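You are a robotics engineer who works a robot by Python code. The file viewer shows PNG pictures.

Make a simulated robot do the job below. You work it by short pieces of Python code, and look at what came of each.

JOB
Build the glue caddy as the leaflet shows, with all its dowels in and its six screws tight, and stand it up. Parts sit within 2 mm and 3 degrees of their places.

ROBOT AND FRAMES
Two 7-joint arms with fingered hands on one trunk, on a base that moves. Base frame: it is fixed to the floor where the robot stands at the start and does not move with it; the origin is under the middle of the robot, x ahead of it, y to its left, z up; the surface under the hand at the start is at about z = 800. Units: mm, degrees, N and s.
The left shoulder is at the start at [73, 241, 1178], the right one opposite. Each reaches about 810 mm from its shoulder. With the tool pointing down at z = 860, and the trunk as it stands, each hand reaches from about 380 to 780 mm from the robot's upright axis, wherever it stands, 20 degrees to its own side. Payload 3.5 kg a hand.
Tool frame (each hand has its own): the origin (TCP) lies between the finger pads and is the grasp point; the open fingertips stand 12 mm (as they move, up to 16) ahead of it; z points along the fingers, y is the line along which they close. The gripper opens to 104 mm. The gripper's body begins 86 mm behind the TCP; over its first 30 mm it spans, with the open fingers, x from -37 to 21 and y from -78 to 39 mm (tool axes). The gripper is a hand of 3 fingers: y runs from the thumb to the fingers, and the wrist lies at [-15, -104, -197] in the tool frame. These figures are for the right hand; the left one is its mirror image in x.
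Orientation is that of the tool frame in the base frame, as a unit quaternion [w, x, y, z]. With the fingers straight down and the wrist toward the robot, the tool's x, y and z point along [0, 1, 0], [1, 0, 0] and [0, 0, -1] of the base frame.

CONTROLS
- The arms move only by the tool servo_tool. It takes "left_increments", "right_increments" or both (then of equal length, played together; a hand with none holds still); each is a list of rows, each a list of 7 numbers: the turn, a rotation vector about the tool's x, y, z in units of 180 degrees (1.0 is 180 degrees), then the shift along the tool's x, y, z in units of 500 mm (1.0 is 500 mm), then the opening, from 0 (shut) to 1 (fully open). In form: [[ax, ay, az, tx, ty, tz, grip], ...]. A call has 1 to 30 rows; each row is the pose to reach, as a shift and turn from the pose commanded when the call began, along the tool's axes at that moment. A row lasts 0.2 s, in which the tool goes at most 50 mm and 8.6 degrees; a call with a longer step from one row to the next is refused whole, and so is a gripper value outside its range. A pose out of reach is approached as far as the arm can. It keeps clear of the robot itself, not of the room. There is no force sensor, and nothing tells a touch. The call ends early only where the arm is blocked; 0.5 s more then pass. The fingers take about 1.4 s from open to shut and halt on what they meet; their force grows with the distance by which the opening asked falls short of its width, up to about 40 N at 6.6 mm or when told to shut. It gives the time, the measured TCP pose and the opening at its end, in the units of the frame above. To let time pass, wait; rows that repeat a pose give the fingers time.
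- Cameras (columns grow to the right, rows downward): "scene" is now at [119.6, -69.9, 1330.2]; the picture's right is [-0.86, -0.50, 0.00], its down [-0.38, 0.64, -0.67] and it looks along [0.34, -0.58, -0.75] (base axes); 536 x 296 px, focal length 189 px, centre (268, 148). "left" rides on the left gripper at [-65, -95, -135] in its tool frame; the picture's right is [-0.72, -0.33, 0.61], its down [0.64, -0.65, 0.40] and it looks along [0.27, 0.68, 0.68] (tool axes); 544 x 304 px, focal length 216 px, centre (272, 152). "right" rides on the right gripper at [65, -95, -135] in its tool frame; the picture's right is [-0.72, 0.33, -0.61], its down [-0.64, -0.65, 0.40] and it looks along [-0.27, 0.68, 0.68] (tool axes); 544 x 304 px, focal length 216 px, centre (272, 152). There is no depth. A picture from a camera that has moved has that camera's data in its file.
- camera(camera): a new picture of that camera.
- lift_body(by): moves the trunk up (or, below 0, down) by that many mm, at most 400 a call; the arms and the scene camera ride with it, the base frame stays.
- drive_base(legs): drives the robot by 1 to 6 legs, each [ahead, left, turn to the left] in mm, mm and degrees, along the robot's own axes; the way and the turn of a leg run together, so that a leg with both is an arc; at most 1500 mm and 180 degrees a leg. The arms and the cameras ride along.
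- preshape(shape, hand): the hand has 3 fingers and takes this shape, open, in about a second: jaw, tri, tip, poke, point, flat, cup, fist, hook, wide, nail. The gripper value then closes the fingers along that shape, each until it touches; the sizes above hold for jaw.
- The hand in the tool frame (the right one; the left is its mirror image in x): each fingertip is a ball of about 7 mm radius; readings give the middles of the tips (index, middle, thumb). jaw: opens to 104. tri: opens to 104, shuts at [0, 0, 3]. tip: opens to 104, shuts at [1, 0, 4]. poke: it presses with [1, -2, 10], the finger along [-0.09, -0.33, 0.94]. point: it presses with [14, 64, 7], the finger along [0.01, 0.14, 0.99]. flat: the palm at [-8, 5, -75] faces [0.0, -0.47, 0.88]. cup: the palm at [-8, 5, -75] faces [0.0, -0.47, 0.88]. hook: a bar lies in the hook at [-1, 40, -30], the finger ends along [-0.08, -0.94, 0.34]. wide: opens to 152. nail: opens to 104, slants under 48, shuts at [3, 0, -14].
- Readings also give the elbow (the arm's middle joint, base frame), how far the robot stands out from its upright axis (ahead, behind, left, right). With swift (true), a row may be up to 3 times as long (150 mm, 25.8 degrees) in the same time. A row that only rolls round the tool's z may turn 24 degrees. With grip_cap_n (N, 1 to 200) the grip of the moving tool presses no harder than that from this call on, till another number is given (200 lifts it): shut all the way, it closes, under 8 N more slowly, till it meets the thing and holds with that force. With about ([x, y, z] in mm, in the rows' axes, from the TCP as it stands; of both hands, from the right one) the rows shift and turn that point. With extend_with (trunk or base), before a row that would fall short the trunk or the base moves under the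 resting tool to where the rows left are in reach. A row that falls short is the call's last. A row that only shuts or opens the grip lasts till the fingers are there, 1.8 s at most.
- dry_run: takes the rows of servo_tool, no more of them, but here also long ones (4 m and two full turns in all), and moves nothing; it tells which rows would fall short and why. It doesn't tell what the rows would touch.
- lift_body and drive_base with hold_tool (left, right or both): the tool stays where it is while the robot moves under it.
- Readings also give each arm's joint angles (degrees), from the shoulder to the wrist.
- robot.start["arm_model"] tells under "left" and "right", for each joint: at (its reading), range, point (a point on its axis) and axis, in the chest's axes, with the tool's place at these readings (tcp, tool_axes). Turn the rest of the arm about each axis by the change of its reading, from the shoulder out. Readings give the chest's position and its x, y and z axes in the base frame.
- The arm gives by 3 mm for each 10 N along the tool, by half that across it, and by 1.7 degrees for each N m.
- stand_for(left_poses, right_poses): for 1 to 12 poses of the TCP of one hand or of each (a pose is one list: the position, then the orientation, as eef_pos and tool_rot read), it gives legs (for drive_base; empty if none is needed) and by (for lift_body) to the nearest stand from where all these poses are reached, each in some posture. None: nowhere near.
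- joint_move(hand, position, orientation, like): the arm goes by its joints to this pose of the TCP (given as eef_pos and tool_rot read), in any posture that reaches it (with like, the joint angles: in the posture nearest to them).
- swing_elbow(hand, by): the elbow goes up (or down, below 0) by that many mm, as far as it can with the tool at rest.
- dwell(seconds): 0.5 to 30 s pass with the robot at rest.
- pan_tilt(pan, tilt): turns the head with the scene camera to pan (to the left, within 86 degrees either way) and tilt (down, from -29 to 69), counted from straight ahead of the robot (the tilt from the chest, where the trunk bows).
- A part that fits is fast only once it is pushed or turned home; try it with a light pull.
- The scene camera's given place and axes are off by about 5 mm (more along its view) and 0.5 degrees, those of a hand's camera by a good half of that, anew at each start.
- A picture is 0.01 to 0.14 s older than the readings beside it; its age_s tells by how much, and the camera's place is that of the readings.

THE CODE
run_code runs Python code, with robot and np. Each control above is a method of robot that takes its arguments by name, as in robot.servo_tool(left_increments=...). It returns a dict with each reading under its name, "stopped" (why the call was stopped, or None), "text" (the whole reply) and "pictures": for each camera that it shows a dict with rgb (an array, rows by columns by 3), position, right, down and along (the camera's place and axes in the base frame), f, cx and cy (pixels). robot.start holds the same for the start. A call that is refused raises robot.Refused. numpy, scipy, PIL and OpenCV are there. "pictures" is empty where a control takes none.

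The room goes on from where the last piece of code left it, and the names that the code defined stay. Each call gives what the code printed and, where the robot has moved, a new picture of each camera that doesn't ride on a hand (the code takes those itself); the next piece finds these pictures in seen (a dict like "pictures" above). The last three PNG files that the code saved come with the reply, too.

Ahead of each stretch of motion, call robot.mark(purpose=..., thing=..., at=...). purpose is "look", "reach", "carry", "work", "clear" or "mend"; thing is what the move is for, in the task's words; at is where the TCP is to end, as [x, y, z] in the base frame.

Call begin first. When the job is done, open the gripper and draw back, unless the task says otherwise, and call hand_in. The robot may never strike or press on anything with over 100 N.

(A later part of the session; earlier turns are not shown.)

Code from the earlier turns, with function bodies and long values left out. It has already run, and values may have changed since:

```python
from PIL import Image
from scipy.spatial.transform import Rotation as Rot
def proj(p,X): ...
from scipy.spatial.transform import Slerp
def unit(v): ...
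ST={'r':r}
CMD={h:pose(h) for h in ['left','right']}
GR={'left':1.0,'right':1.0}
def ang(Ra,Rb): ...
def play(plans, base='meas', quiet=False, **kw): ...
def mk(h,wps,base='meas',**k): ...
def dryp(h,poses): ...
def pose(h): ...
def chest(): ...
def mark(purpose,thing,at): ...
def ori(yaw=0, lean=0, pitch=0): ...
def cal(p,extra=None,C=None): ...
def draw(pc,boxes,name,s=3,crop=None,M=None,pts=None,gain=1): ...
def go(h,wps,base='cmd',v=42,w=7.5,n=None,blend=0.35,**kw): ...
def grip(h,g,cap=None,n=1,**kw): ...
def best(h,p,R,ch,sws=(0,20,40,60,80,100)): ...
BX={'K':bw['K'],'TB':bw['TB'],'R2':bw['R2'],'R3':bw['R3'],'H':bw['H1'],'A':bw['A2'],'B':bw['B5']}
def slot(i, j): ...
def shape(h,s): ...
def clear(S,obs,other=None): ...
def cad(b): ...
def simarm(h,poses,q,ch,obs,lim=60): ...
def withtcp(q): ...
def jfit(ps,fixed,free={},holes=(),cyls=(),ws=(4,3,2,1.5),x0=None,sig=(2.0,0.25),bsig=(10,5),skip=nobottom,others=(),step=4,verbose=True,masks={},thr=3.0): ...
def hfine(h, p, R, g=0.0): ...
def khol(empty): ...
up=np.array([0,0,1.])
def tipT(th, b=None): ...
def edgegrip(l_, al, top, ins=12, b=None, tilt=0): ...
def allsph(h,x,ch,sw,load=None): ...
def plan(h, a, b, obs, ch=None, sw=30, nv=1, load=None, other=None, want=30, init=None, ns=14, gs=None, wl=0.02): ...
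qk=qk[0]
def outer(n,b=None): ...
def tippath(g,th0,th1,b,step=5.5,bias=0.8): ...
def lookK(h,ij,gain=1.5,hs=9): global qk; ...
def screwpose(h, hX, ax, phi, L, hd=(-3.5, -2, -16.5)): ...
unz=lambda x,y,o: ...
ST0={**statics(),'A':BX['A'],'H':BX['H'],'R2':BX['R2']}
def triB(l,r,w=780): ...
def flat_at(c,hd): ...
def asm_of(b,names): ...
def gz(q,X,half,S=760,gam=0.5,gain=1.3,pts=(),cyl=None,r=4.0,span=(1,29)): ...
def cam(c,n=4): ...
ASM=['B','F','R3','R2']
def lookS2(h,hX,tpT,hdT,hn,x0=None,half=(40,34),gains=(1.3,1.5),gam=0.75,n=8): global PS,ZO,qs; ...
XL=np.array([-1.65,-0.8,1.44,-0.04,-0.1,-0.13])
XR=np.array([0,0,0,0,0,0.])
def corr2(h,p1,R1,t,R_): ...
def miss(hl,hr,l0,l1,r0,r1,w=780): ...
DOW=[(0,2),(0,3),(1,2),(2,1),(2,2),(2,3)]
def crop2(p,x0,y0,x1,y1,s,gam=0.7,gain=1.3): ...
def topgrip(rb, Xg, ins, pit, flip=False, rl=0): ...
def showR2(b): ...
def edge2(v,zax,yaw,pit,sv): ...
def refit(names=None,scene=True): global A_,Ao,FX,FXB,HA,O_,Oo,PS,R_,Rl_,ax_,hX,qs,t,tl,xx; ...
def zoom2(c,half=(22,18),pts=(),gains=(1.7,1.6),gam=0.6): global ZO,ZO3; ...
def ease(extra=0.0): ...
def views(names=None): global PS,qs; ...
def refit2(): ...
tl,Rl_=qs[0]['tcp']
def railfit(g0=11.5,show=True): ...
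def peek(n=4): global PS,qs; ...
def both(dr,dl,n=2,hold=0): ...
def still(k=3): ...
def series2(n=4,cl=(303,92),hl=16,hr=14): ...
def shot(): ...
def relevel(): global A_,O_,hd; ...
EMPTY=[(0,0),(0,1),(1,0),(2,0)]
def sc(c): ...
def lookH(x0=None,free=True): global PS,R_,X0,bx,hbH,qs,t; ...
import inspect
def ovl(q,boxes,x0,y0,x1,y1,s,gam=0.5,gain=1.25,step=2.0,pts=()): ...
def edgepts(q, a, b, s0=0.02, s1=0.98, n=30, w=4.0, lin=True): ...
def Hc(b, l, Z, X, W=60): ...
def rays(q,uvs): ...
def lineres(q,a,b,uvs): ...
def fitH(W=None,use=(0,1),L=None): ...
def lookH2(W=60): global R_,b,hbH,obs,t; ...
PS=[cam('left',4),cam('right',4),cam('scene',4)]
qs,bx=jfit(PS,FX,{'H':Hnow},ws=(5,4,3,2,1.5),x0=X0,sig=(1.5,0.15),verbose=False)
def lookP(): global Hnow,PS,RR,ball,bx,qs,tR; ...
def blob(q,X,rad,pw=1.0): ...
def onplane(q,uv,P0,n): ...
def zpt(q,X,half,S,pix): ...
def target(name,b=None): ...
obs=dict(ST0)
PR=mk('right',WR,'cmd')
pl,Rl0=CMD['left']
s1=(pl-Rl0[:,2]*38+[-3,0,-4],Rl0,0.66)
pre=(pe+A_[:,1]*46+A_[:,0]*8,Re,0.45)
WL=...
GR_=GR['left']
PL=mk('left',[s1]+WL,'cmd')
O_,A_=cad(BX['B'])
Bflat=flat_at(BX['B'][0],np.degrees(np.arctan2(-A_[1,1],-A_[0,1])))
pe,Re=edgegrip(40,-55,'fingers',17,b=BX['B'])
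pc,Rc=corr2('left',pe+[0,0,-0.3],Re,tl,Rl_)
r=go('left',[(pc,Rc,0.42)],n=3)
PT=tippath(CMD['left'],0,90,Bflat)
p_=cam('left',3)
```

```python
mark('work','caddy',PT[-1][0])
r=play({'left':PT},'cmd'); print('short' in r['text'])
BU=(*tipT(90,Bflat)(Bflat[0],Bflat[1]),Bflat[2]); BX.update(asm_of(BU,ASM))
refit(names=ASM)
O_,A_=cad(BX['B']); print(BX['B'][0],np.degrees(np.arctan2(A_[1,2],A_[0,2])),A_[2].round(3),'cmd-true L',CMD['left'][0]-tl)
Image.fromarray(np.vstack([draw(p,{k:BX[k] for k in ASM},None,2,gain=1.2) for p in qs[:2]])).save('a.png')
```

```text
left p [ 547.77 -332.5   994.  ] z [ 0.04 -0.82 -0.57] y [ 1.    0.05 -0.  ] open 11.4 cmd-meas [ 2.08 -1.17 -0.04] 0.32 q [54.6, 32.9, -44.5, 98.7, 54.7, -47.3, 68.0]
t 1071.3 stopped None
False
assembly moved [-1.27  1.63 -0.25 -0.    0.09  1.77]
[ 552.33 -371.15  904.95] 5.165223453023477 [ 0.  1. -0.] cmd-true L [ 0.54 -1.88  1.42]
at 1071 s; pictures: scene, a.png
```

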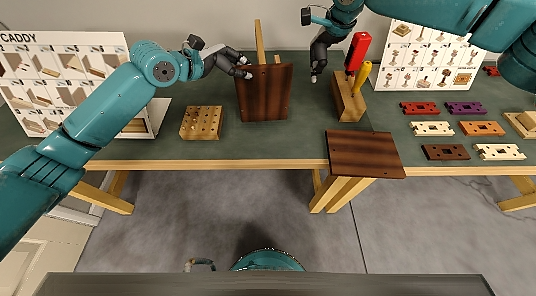

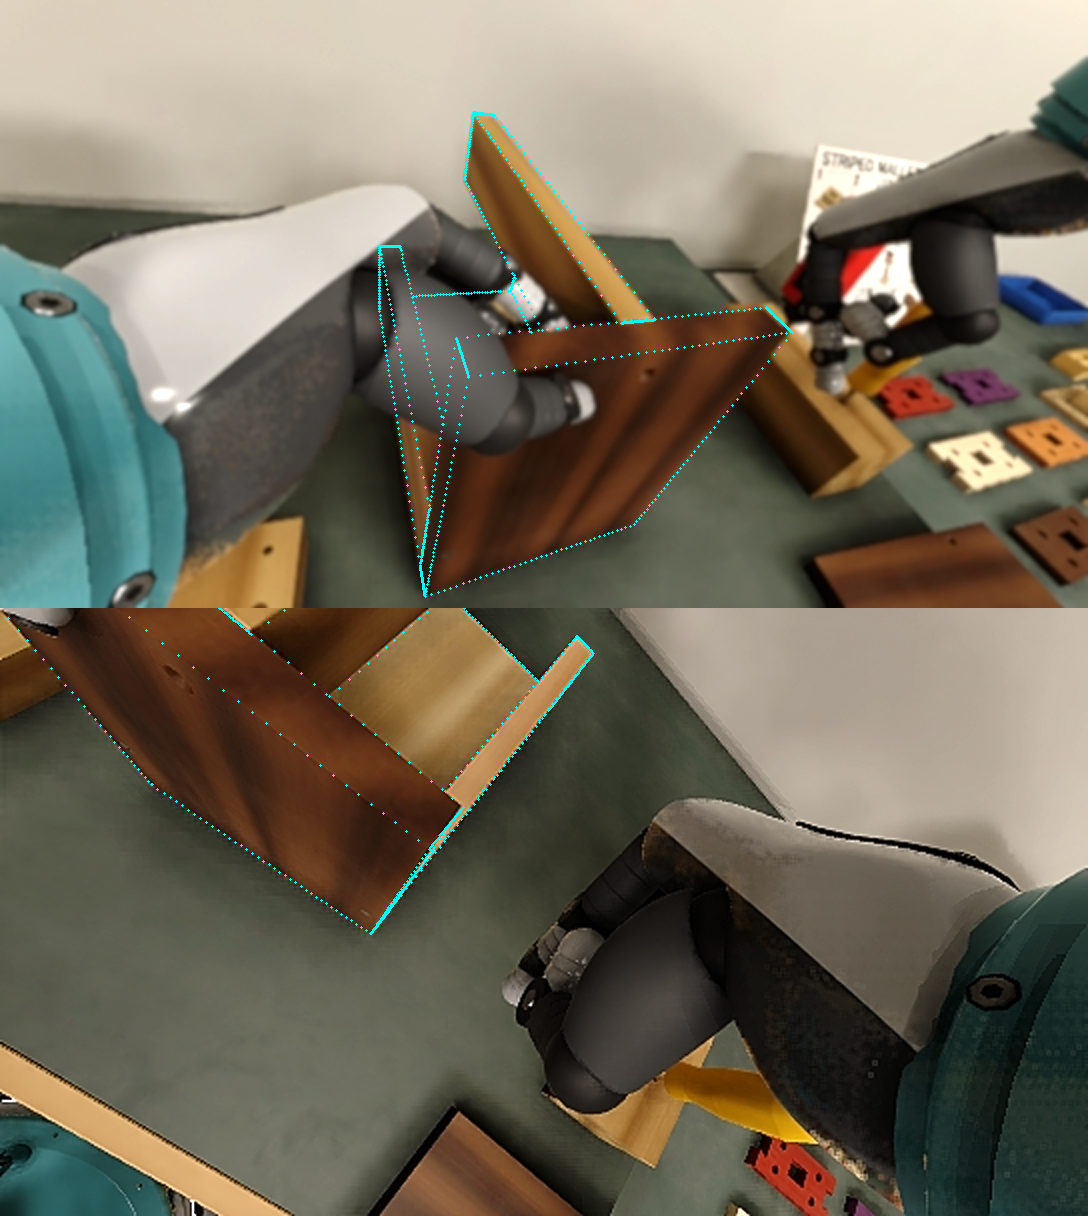

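```python
relevel(); print(EMPTY,DOW); print({ij:slot(*ij).round(1).tolist() for ij in[(3,1),(3,2),(2,1),(3,0),(1,1),(1,3)]})
for ij in[(2,1)]:
    if ij not in EMPTY: EMPTY.append(ij)
    if ij in DOW: DOW.remove(ij)
print(BX['K'],ST0['Kp'])
Rk=ori(0,0,0); pk_=slot(3,1)-Rk@[-2.8,-1,-6]; print(pk_,best('left',pk_,Rk,chest())[:3],allsph('left',(pk_,Rk,0.2),chest(),30)[1])
```

```text
centre [ 552.3 -371.1  905. ] heading 5.17 [ 0.  1. -0.]
[(0, 0), (0, 1), (1, 0), (2, 0)] [(0, 2), (0, 3), (1, 2), (2, 1), (2, 2), (2, 3)]
{(3, 1): [569.5, -179.0, 835.2], (3, 2): [569.1, -149.0, 835.2], (2, 1): [539.5, -179.5, 835.2], (3, 0): [570.0, -209.0, 835.2], (1, 1): [509.5, -179.9, 835.2], (1, 3): [508.6, -119.9, 835.2]}
(array([ 524.3, -164.7,  817.7]), array([[ 1.  , -0.02,  0.  ],
       [ 0.02,  1.  ,  0.  ],
       [ 0.  ,  0.  ,  1.  ]]), (120, 120, 35)) (array([ 524.3, -164.7,  824.7]), array([[ 1.  , -0.02,  0.  ],
       [ 0.02,  1.  ,  0.  ],
       [ 0.  ,  0.  ,  1.  ]]), (120, 120, 49))
[ 570.53 -176.19  829.2 ] [(56, 80, array([ 71.,  37., -78.,  84.,  39., -59.,  56.])), (48, 60, array([ 57.,  32., -55.,  84.,  31., -67.,  43.])), (44, 100, array([  88.,   37., -103.,   84.,   46.,  -49.,   69.]))] 471.20114961148215
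at 1071 s; pictures: none, as the robot has not moved
```

```python
obs=dict(ST0); obs.update({k:BX[k] for k in ASM})
pl,Rl0=CMD['left']
s1=(pl+A_[:,1]*42+A_[:,0]*22,Rl0,0.45)
pre=(pk_+[0,0,62],Rk,0.45)
WL=plan('left',s1,pre,obs,want=28,sw=60,init=[(np.array([558,-225,1000.]),Slerp([0,1],Rot.from_matrix([Rl0,Rk]))(0.45).as_matrix(),0.45)],ns=16)
GR['left']=0.45; PL=mk('left',[s1]+WL,'cmd'); GR['left']=0
simarm('left',PL,np.array(ST['r']['left_joint angles']),chest(),obs); dryp('left',PL)
cl=[round(min(clear(hfine('left',*x),{k:obs[k] for k in ASM+['Kp','leaflet']}).values())) for x in PL]; print(cl)
assert min(cl)>3
mark('clear','caddy',s1[0])
grip('left',0.45)
mark('reach','screw',pk_)
r=play({'left':PL},'cmd'); print('short' in r['text'])
shape('left','nail')
r=go('left',[(pk_+[-0.5,-0.7,30],Rk,0.18)],n=5)
t,R_=lookK('left',(3,1))
```

```text
via [([543.0, -234.0, 1055.0], 5)] viol 0.4
 n 10 err 0.0 jm 41 [ 69.  37. -64.  89.  40. -71.  48.] sw 69 elbow [ 252.   18. 1068.] {'Kp': (46, 9), 'B': (18, 0)}
every row is in reach
left fingertips at the last pose, as now bent (base frame): [[478.0, -388.0, 886.0], [485.0, -370.0, 887.0], [456.0, -372.0, 887.0]]
[13, 21, 28, 45, 53, 59, 73, 84, 49, 32]
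left p [ 549.01 -333.19  993.9 ] z [ 0.05 -0.82 -0.57] y [1.   0.05 0.  ] open 46.6 cmd-meas [ 0.83 -0.48  0.06] 0.23 q [54.7, 32.8, -44.4, 98.4, 54.8, -46.8, 67.6]
t 1072.7 stopped None
tips [[-5.8, 30.8, 4.0], [11.4, 30.3, 3.8], [-0.3, -32.7, 3.4]]
left p [ 571.41 -174.61  890.3 ] z [ 0.  0. -1.] y [ 1. -0.  0.] open 46.4 cmd-meas [-0.88 -1.58  0.9 ] 0.16 q [68.1, 37.3, -63.0, 89.6, 39.2, -70.9, 48.3]
t 1075.2 stopped None
False
nail 92.6 [[-1.0, 57.6, 2.1], [10.4, -3.4, -44.3], [0.9, -59.2, 2.4]]
left p [ 569.56 -176.74  857.7 ] z [ 0. -0. -1.] y [1. 0. 0.] open 30.3 cmd-meas [ 0.47 -0.15  1.5 ] 0.19 q [65.0, 36.3, -63.8, 87.4, 36.2, -67.3, 49.2]
t 1077.7 stopped None
left [ 0.33 -3.13  3.06 -0.3  -0.35 -0.41] [(69, 0.25), (6, 0.19), 0]
slot in tool [-1.43 -4.5  22.77] cmd-true [-3.8   0.66  1.19] [[-1.7, 20.3, -13.9], [9.9, -4.0, -46.4], [-1.6, -18.1, -13.9]]
at 1078 s; pictures: scene, a.png, b.png
```

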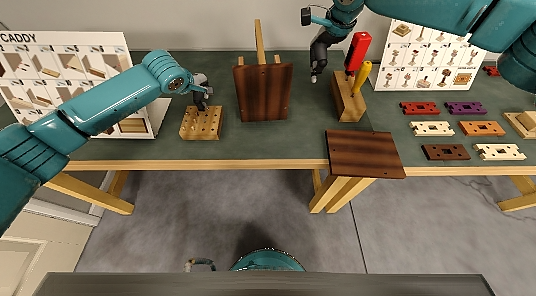

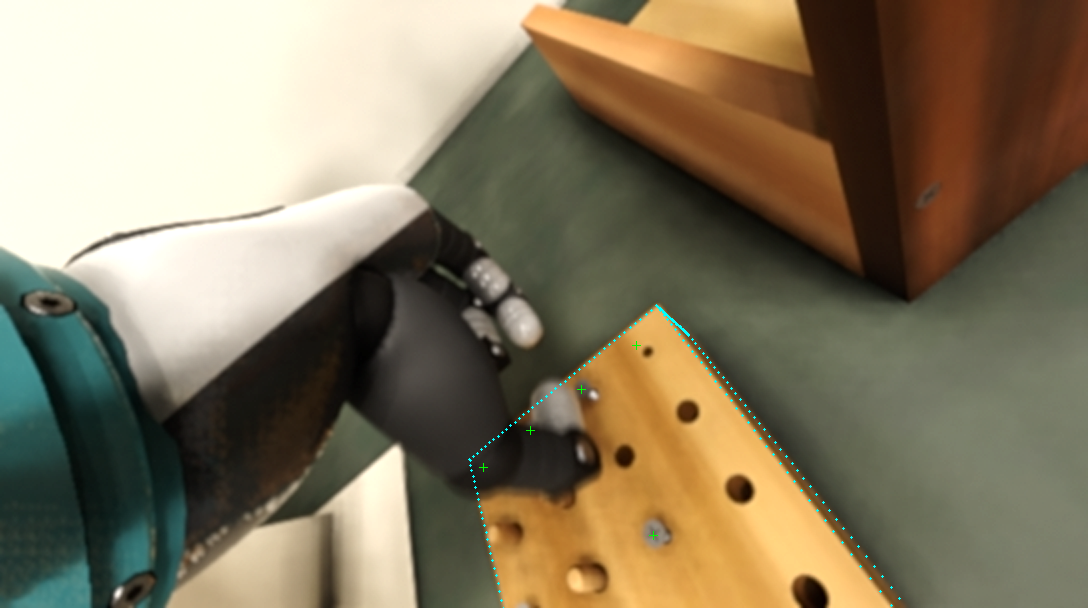

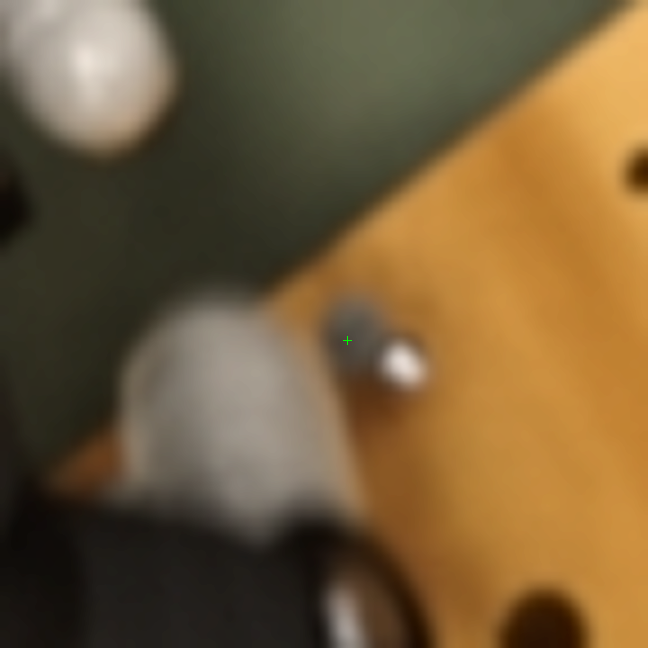

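```python
p=cam('left',10)
for x0,sg in((XL,(2,0.15)),(XL,(4,0.15)),(XL,(1,0.1))):
    q_,_=jfit([p],{'K':BX['K']},{},holes=khol(EMPTY),ws=(6,5,3,2,1.5),sig=sg,x0=[x0]); q=q_[0]; t,R_=q['tcp']
    print('slot in tool',(R_.T@(slot(3,1)-t)).round(2),'cmd-true',(CMD['left'][0]-t).round(2))
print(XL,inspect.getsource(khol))
Image.fromarray(ovl(q,{'K':BX['K']},220,140,470,304,5,gam=0.8,gain=1.3,step=1,pts=[slot(*ij) for ij in EMPTY+[(3,0),(3,1),(1,1)]]+[slot(3,1)+up*9,slot(1,1)+up*9])).save('a.png')
```

```text
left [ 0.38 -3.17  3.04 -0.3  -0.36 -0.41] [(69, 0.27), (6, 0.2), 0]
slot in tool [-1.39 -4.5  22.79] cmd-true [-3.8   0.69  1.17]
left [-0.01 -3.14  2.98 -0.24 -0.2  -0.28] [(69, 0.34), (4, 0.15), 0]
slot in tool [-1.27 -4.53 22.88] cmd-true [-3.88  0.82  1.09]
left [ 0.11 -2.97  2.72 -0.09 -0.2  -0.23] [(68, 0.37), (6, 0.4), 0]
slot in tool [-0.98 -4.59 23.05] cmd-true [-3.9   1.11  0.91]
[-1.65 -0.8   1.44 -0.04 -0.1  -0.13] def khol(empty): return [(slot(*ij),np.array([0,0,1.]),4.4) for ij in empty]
at 1078 s; pictures: a.png
```

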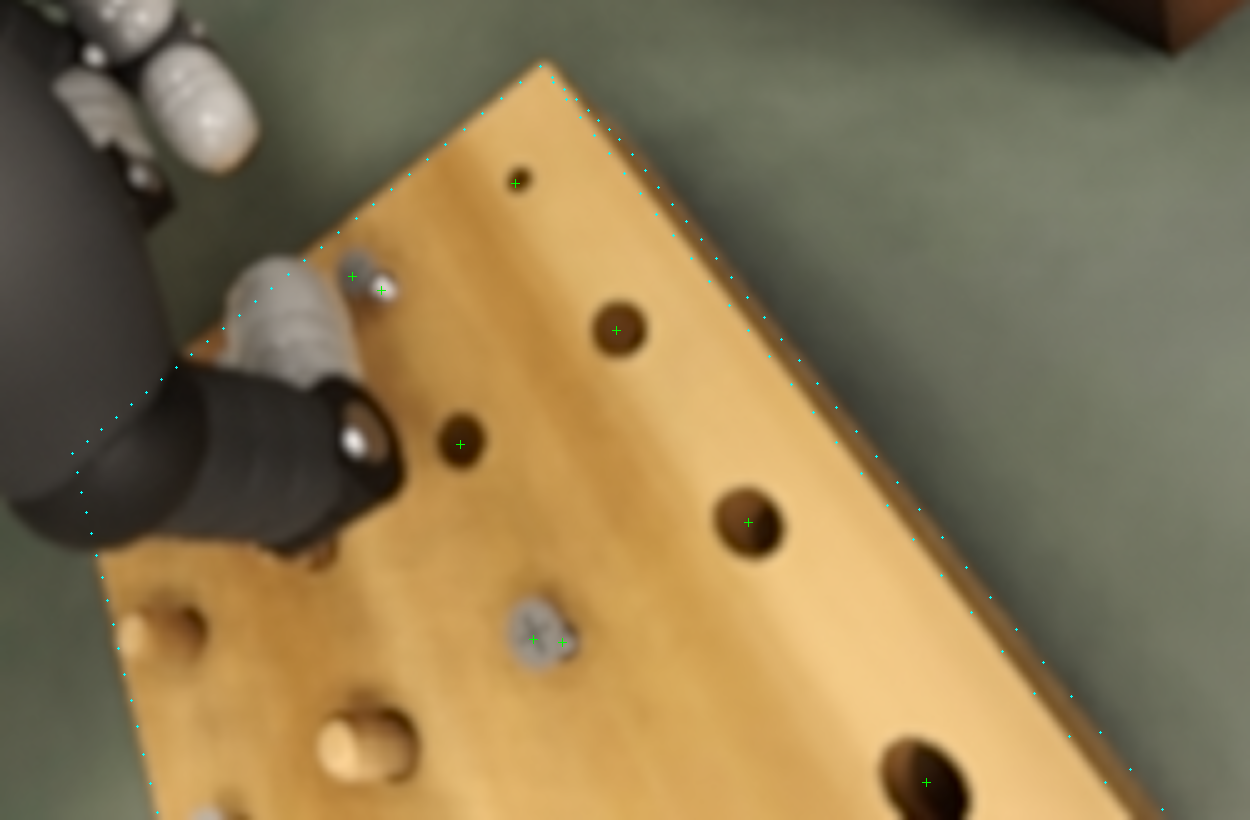

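```python
t,R_=qk['tcp']
pc,Rc=corr2('left',slot(3,1)+[0.3,0,0]-Rk@[-2.8,-1,-6],Rk,t,R_)
r=go('left',[(pc+[0,0,16],Rc,0.18),(pc,Rc,0.18)],n=4)
r=grip('left',0.0,cap=5)
print((CMD['left'][0]-pose('left')[0]).round(2))
t,R_=lookK('left',(3,1))
```

```text
left p [ 565.87 -175.3   829.2 ] z [-0.01 -0.   -1.  ] y [ 1.   -0.01 -0.01] open 18.9 cmd-meas [ 1.16 -0.23  1.19] 0.25 q [63.2, 35.8, -65.8, 84.6, 35.3, -63.2, 49.4]
t 1079.2 stopped None
left p [ 565.93 -175.17  829.2 ] z [-0.01 -0.   -1.  ] y [ 1.   -0.01 -0.01] open 3.9 cmd-meas [ 1.1  -0.36  1.19] 0.25 q [63.2, 35.8, -65.8, 84.6, 35.2, -63.2, 49.5]
t 1080.7 stopped None
tips [[-4.0, 6.0, -13.8], [9.3, -4.0, -51.6], [-2.6, -10.1, -16.1]]
[ 1.1  -0.36  1.19]
left [ 0.74 -3.27  3.04 -0.34 -0.38 -0.43] [(78, 0.21), (6, 0.12), 0]
slot in tool [-2.69 -1.91 -5.88] cmd-true [-4.4   0.75  1.07] [[-4.0, 6.0, -13.8], [9.3, -4.0, -51.6], [-2.6, -10.1, -16.1]]
at 1081 s; pictures: scene, a.png, b.png
```

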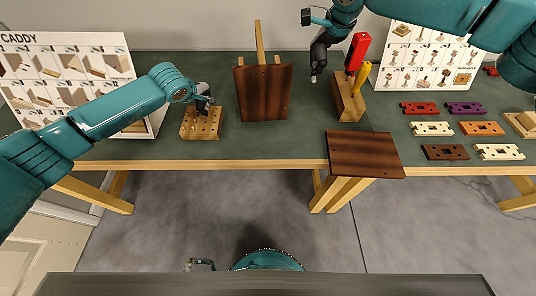

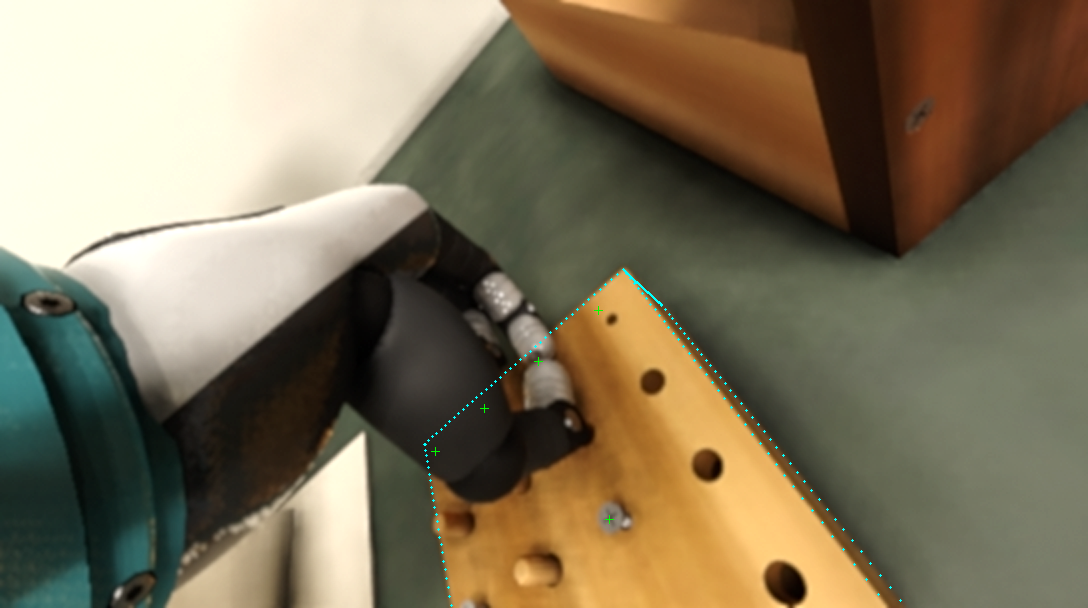

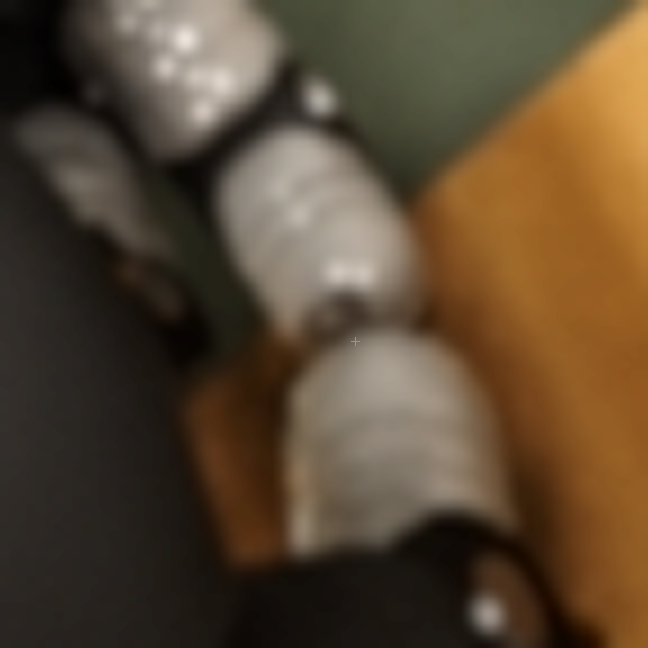

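```python
pc,Rc=CMD['left']
mark('carry','screw',outer('sh')[0])
r=play({'left':[(pc+[0,0,d],Rc,0) for d in(3,9,17,25,33,40,44)]},'cmd')
print(ST['r']['left_fingertips'])
p=cam('left',8); Image.fromarray(crop2(p,220,130,360,270,6,0.7,1.3)).save('a.png')
```

```text
left p [ 568.01 -174.45  875.6 ] z [-0.01 -0.   -1.  ] y [ 1.   -0.01 -0.01] open 2.6 cmd-meas [-0.98 -1.08 -1.21] 0.25 q [66.6, 37.2, -63.7, 88.7, 38.4, -68.9, 48.3]
t 1082.5 stopped None
[[-3.4, 6.1, -15.0], [7.6, -3.0, -57.6], [-2.8, -9.5, -16.4]]
at 1083 s; pictures: scene, a.png
```

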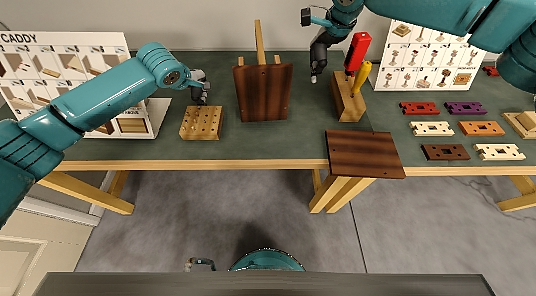

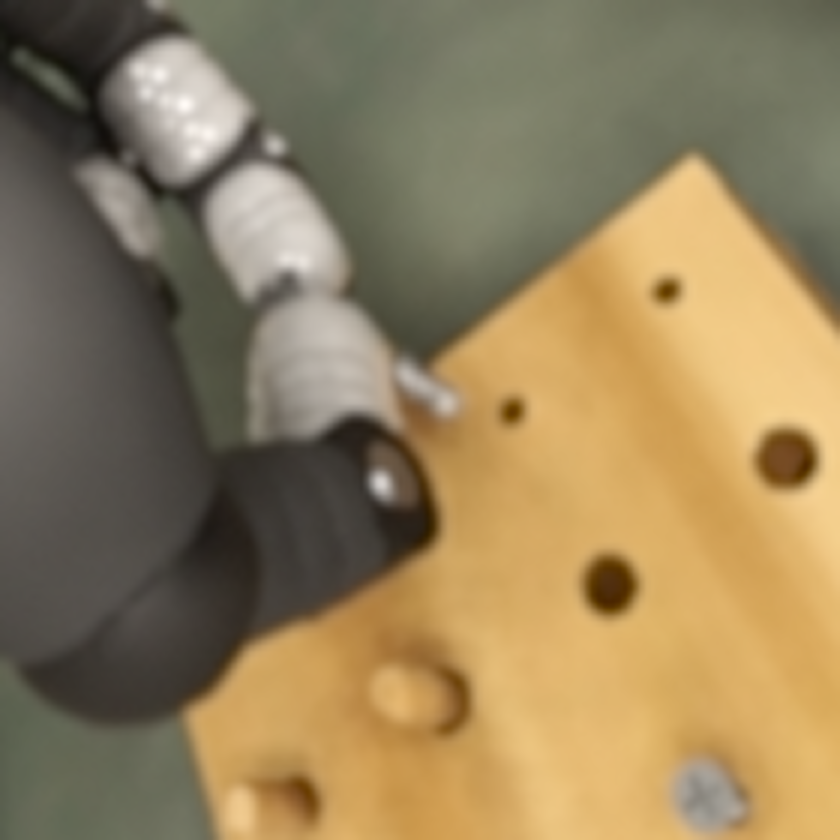

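```python
hX,ax_=outer('sh'); HA=np.array([ax_,A_[:,0],A_[:,1]]).T; FX={k:BX[k] for k in ASM}
hdT=np.array([-2.8,-3,-18.5]); tpT=np.array([-2.5,-5.5,21.])
ps,Rs=screwpose('left',hX,ax_,38,51,hd=hdT); ps=ps+[-2,-0.5,0]
load=np.array([[*tpT,3],[*(tpT*.5+hdT*.5),3]])
othR=allsph('right',(*pose('right'),0),chest(),90)[0]
a=(*CMD['left'],0.0); b_=(ps,Rs,0.0); sl=Slerp([0,1],Rot.from_matrix([a[1],Rs]))
WL=plan('left',a,b_,obs,want=30,sw=50,load=load,other=othR,init=[(np.array([530,-200,935.]),sl(0.25).as_matrix(),0.0),(np.array([470,-330,995.]),sl(0.85).as_matrix(),0.0)],ns=18)
PL=mk('left',WL,'cmd'); simarm('left',PL,np.array(ST['r']['left_joint angles']),chest(),obs); dryp('left',PL)
cl=[round(min(clear(np.vstack([hfine('left',*x),np.c_[x[0]+load[:,:3]@x[1].T,load[:,3]]]),{k:obs[k] for k in ASM+['Kp','leaflet']}).values())) for x in PL]; print(cl)
assert min(cl)>3
r=play({'left':PL},'cmd'); print('short' in r['text'],ST['r']['left_fingertips'])
t,R_=lookS2('left',hX,tpT,hdT,['sh'],x0=[XL,XR])
```

```text
via [([515.0, -176.0, 927.0], 2), ([465.0, -304.0, 1000.0], 0)] viol 0.0
 n 20 err 0.0 jm 13 [  92.   22. -107.  116.    4.  -68.  -25.] sw 97 elbow [ 310.  -55. 1148.] {'Kp': (35, 0), 'B': (39, 19), 'H': (57, 19)}
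every row is in reach
left fingertips at the last pose, as now bent (base frame): [[318.0, -538.0, 987.0], [277.0, -527.0, 1002.0], [320.0, -527.0, 998.0]]
[7, 17, 28, 39, 49, 43, 38, 38, 37, 36, 39, 43, 45, 46, 49, 48, 43, 30, 17, 11]
left p [ 511.09 -380.04  995.4 ] z [ 0.99  0.1  -0.  ] y [ 0.07 -0.78 -0.62] open 2.6 cmd-meas [-1.73  0.59  0.16] 0.39 q [92.5, 22.0, -106.4, 116.2, 4.8, -67.9, -25.0]
t 1086.9 stopped None
False [[-3.4, 6.1, -15.0], [7.6, -3.0, -57.6], [-2.8, -9.5, -16.4]]
left [-2.66 -0.85  4.1  -0.24  0.22 -0.15] [(150, 0.16), 0, 0]
right [ 0.56  0.5   1.35  0.22 -0.02 -0.06] [(185, 0.13), (2, 0.17), 0]
no slip: tip-hole [-10.63  -1.97   0.6 ] cmd-true [-2.95  3.62  1.1 ]
at 1087 s; pictures: scene, a.png
```

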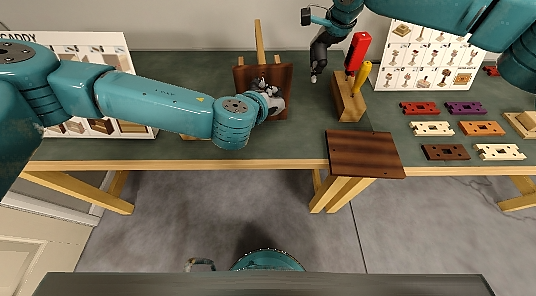

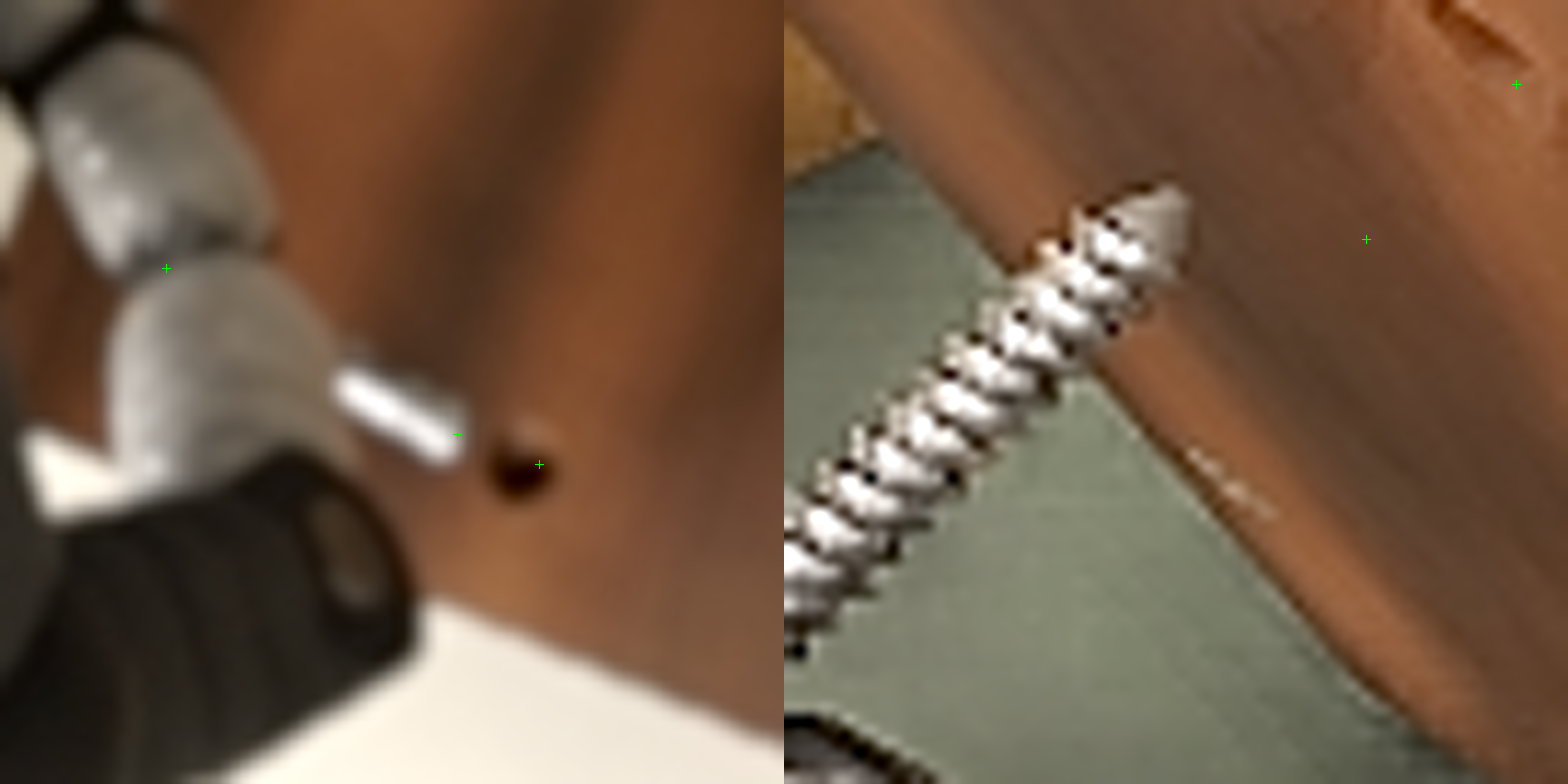

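```python
refit(names=ASM); relevel(); hX,ax_=outer('sh'); HA=np.array([ax_,A_[:,0],A_[:,1]]).T; FX={k:BX[k] for k in ASM}
print([q['x'].round(2) for q in qs], CMD['left'][0]-tl)
ring=[hX+4.4*(np.cos(a)*A_[:,0]+np.sin(a)*A_[:,1]) for a in np.linspace(0,6.28,13)[:-1]]
Z=[gz(qs[0],hX-ax_*5,22,S=784,gam=0.7,gain=1.3,pts=[hX]+ring),gz(qs[1],hX-ax_*7,30,S=784,gam=0.7,gain=1.4,pts=[hX]+ring)]; ZO=[z[1] for z in Z]
Image.fromarray(np.hstack([z[0] for z in Z])).save('a.png')
Image.fromarray(np.vstack([draw(p,{k:BX[k] for k in ASM},None,2,gain=1.2) for p in qs[:2]])).save('b.png')
```

```text
assembly moved [-0.19  0.34  0.3  -0.35  0.1  -0.32]
centre [ 552.1 -370.8  905.5] heading 4.84 [-0.01  1.   -0.  ]
[array([-2.28, -0.95,  1.76, -0.04,  0.03, -0.11]), array([ 0.08, -0.22, -0.16, -0.1 ,  0.05,  0.11])] [-1.23  2.18  1.21]
at 1087 s; pictures: a.png, b.png
```

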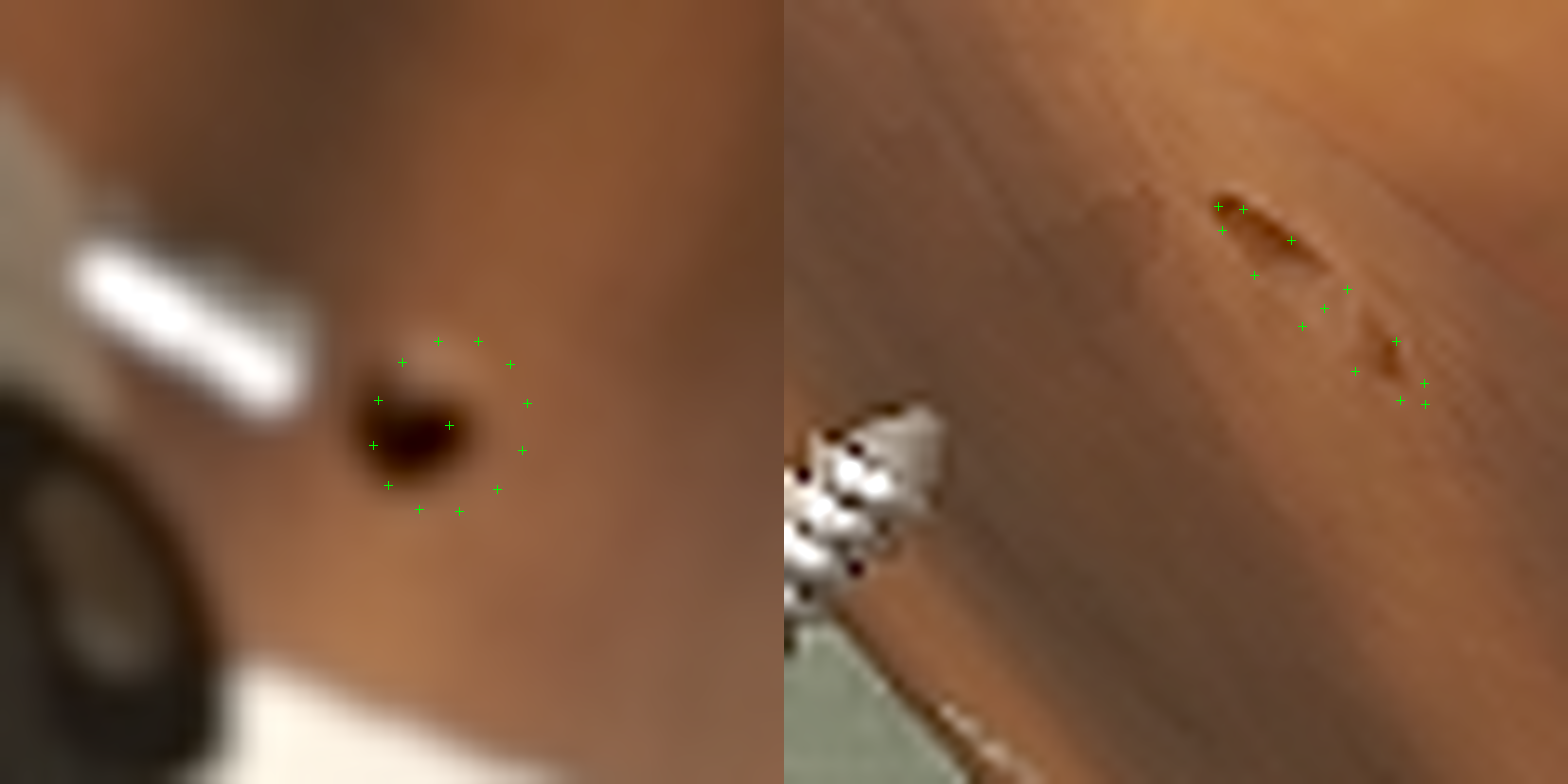

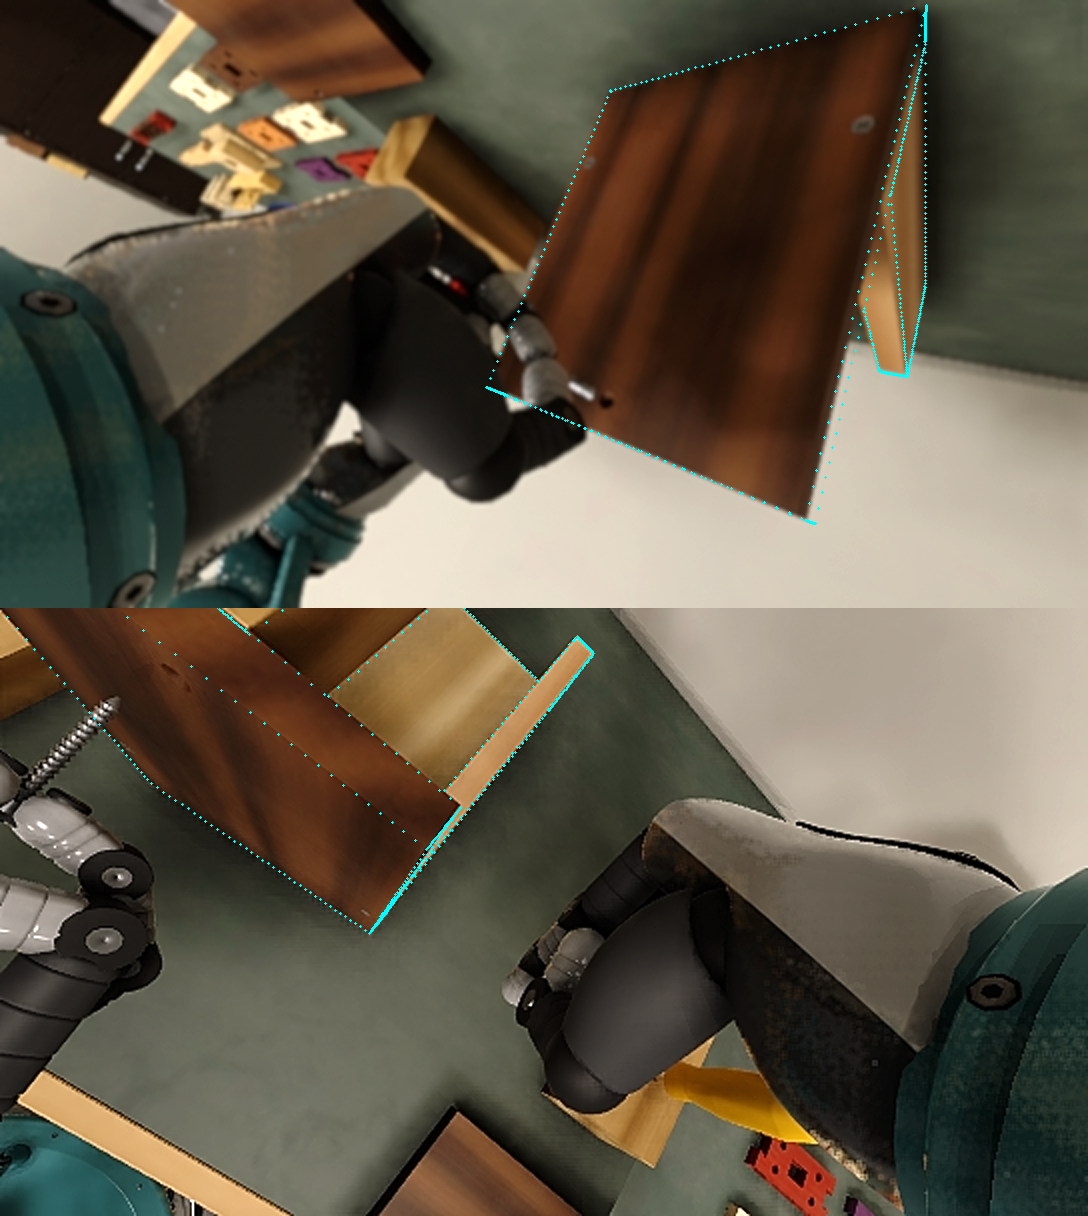

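```python
t,R_=qs[0]['tcp']
Xh,Pm=miss((412,420),(1305,290),(100,262),(295,372),(820,505),(932,412),w=784)
tipX=triB((305,378),(932,412),w=784); print('tip-hole',(HA.T@(tipX-Xh)).round(2))
# direction of the screw from the full right picture and the tool
im=crop2(qs[1],0,25,100,125,8,0.7,1.3); Image.fromarray(im).save('a.png')
```

```text
rel hole [-0.85 -0.64  1.01] tool [-2.3 -6.2 32.5] [array([0.6, 0.9]), array([0.8, 1.9])]
bit line - head [0.   5.23 1.16]
rel hole [-14.76   2.44   1.93] tool [-3.6 -9.3 18.6] [array([0.9, 1.2]), array([1.1, 2.5])]
tip-hole [-13.91   3.08   0.92]
at 1087 s; pictures: a.png
```

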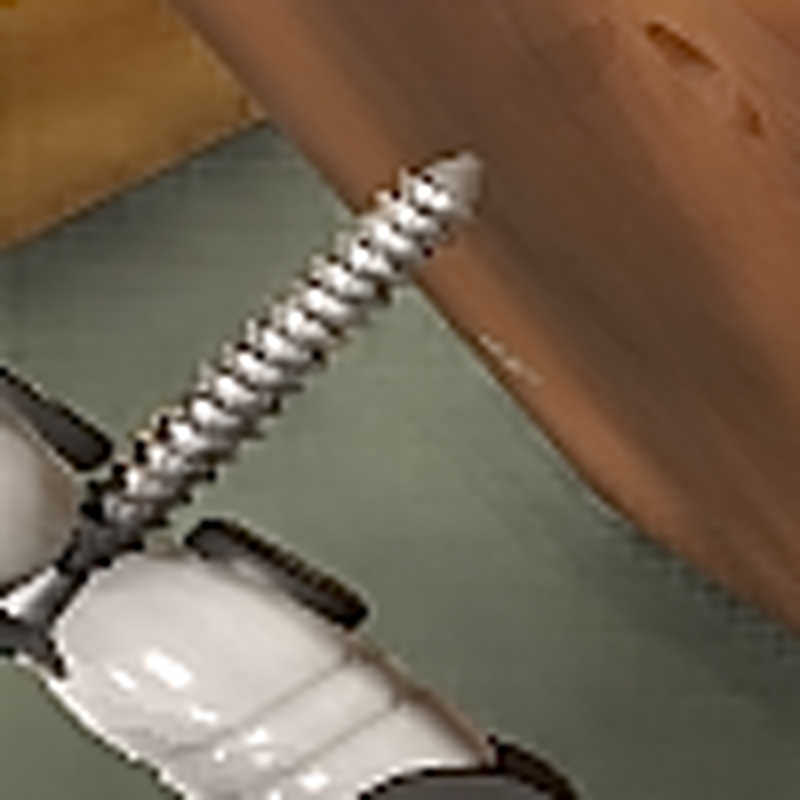

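```python
def c2uv(pix,x0,y0,s): return np.array([(pix[0]+.5)/s-.5+x0,(pix[1]+.5)/s-.5+y0])
for nm,pix in(('head',(18,632)),('neck',(85,548)),('mid',(290,335)),('tip',(477,158))):
    uv=c2uv(pix,0,25,8)
    for xt in(-3.3,):
        X=onplane(qs[1],uv,t+R_@[xt,0,0],R_[:,0]); print(nm,(R_.T@(X-t)).round(1),(HA.T@(X-Xh)).round(1), proj(qs[0],X).round(1))
print(unz(100,262,ZO[0]),unz(295,372,ZO[0]), (HA.T@R_).round(2))
```

```text
head [ -3.3  -4.7 -18.7] [-51.2  -1.1  -1.4] [267.5 181.2]
neck [ -3.3  -6.  -13. ] [-45.5  -0.   -0.7] [272.9 184.9]
mid [-3.3 -8.4  3.6] [-28.9   2.1   0.7] [286.7 193.4]
tip [ -3.3 -10.2  19.2] [-13.3   3.6   1.7] [298.  200.2]
(285.140306122449, 191.23214285714286) (296.0841836734694, 197.40561224489795) [[ 0.01  0.    1.  ]
 [-0.62 -0.79  0.01]
 [ 0.79 -0.62 -0.01]]
at 1087 s; pictures: none, as the robot has not moved
```

```python
dS=unit(HA@[1,0.124,0.075]); dR=Rot.align_vectors([ax_],[dS])[0].as_matrix()
tgt=Xh-ax_*4
R1=dR@R_; p1=tgt-dR@(tipX-t); tpT=R_.T@(tipX-t)
pc,Rc=corr2('left',p1,R1,t,R_); print(pc-CMD['left'][0])
PL=mk('left',[(pc,Rc,0.0)],'cmd',n=4); dryp('left',PL)
r=play({'left':PL},'cmd')
def lookS3(half=(20,24),c=None,gam=0.7,gains=(1.3,1.4)):
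    global qs,PS,ZO,t,R_
    PS=[cam('left',8),cam('right',8)]; xs_=[q['x'] for q in qs[:2]]
    qs=[dict(withtcp(cal(p,x)),x=x) for p,x in zip(PS,xs_)]; t,R_=qs[0]['tcp']
    Z=[gz(q,hX-ax_*4 if c is None else c,hf,S=784,gam=gam,gain=g_) for q,hf,g_ in zip(qs,half,gains)]; ZO=[z[1] for z in Z]
    Image.fromarray(np.hstack([z[0] for z in Z])).save('a.png')
lookS3()
```

```text
[8.73 0.02 0.51]
every row is in reach
left fingertips at the last pose, as now bent (base frame): [[326.0, -538.0, 990.0], [289.0, -522.0, 1008.0], [331.0, -527.0, 1001.0]]
left p [ 517.89 -378.75  995.1 ] z [ 1.   -0.03 -0.07] y [-0.07 -0.79 -0.61] open 1.4 cmd-meas [ 0.2  -0.68  0.97] 0.2 q [96.4, 26.7, -107.5, 115.6, 10.6, -54.0, -27.9]
t 1088.0 stopped None
at 1088 s; pictures: scene, a.png
```

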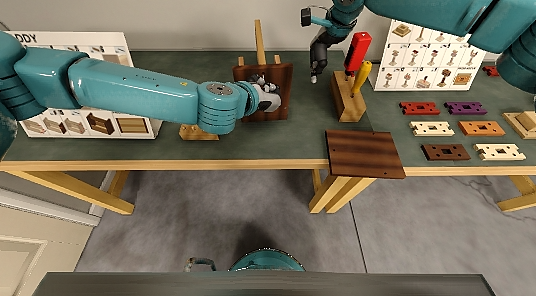

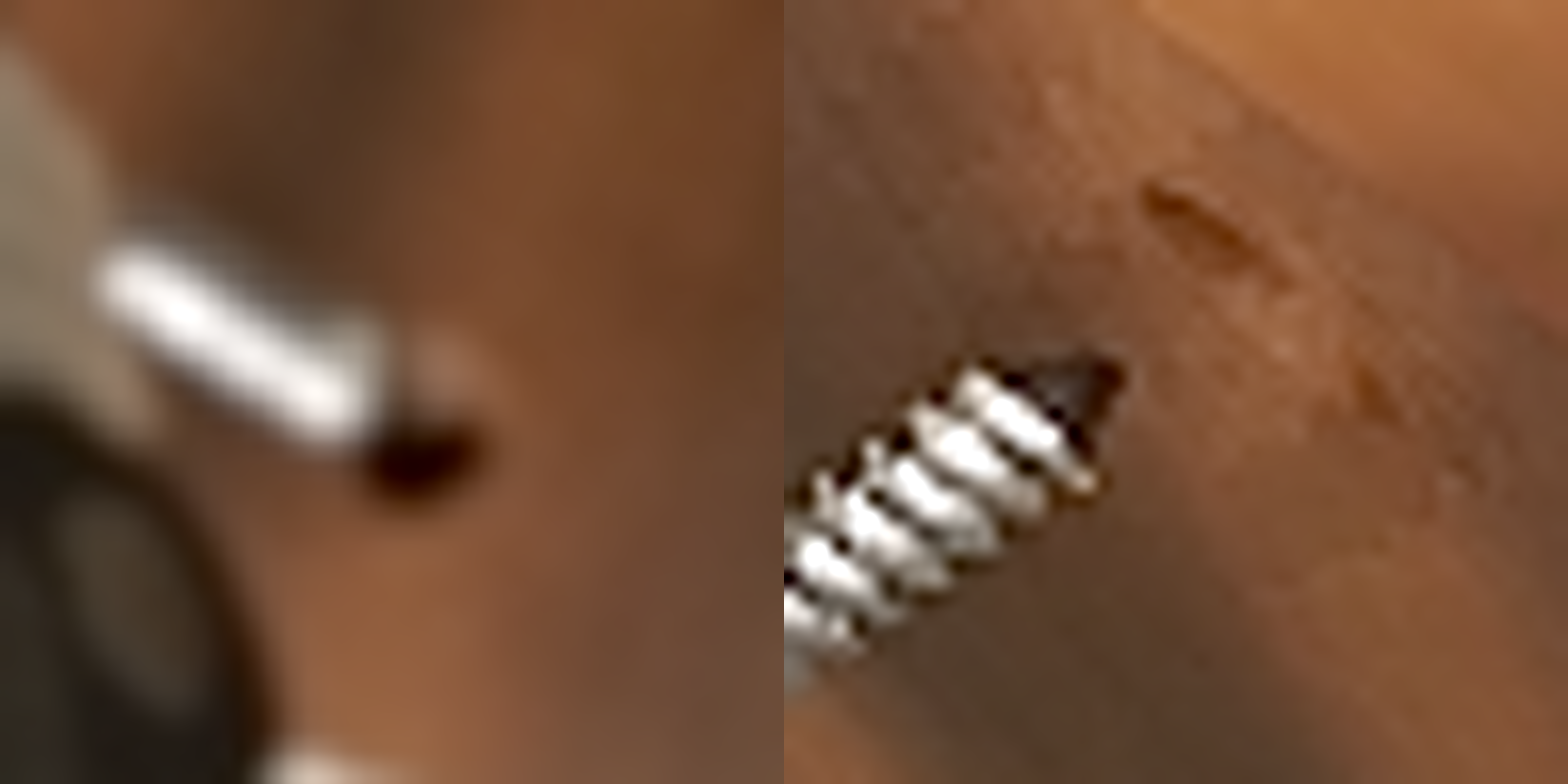

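```python
print(ST['r']['left_fingertips'])
Xh,Pm=miss((428,425),(1270,305),(135,268),(370,400),(810,600),(1125,372),w=784)
tipX=triB((385,405),(1125,372),w=784); print('tip-hole',(HA.T@(tipX-Xh)).round(2))
im=crop2(qs[1],0,10,120,120,8,0.7,1.3); Image.fromarray(im).save('b.png')
```

```text
[[-3.9, 5.7, -13.7], [7.6, -3.0, -57.6], [-2.8, -9.5, -16.4]]
rel hole [-0.33 -0.25  0.5 ] tool [-4.1 -9.1 23.4] [array([0.4, 0.6]), array([0.3, 1.2])]
bit line - head [-0.   1.3  0.2]
rel hole [-5.01  0.79  0.72] tool [-4.5 -9.4 18.6] [array([0.1, 0.2]), array([0.1, 0.4])]
tip-hole [-4.68  1.04  0.22]
at 1088 s; pictures: b.png
```

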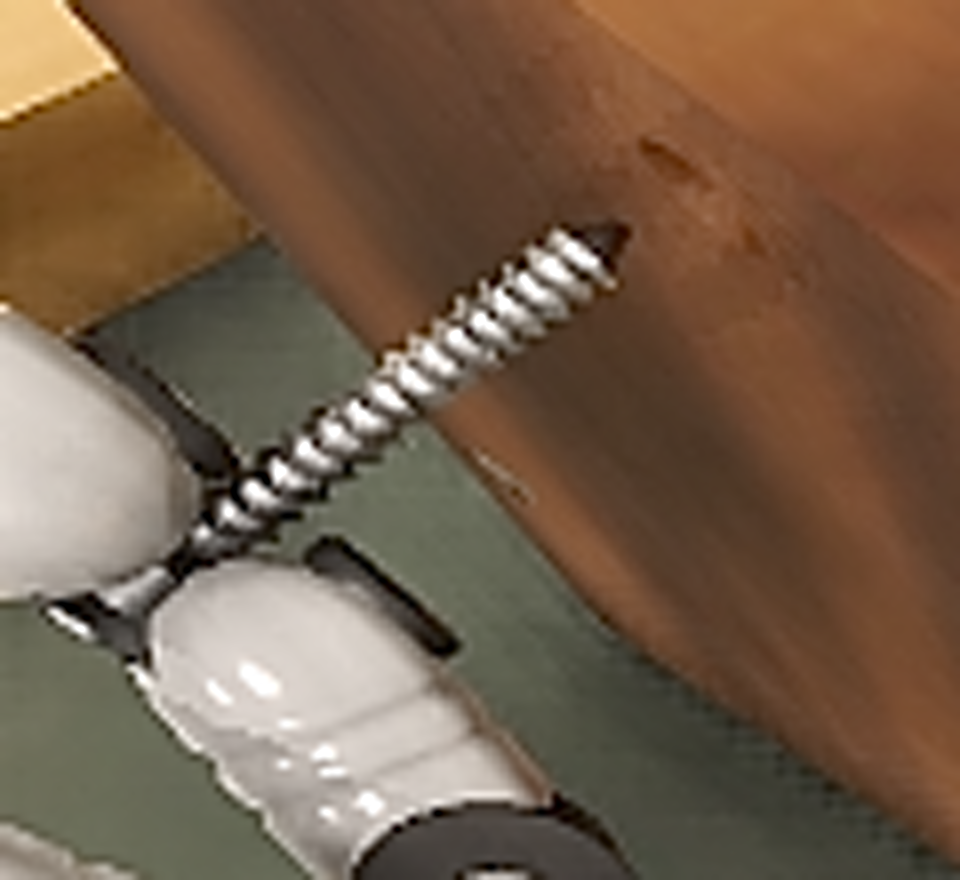

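```python
pc,Rc=CMD['left']; c0=pc-HA@[0,1.15,0.2]
r=play({'left':[(c0+ax_*d,Rc,0.0) for d in(1.5,3.5,6,9,13,16.7)]},'cmd')
lookS3(half=(30,50),c=hX-ax_*12); print(ST['r']['left_fingertips'],(HA.T@(CMD['left'][0]-pose('left')[0])).round(2))
```

```text
left p [ 534.33 -378.69  994.8 ] z [ 1.   -0.03 -0.07] y [-0.07 -0.79 -0.61] open 1.7 cmd-meas [ 0.5  -0.47  1.07] 0.2 q [96.5, 26.3, -107.4, 112.2, 11.4, -51.0, -28.8]
t 1089.5 stopped None
[[-4.6, 5.7, -14.3], [7.6, -3.0, -57.6], [-2.8, -9.5, -16.4]] [ 0.46 -0.52  1.07]
at 1090 s; pictures: scene, a.png
```

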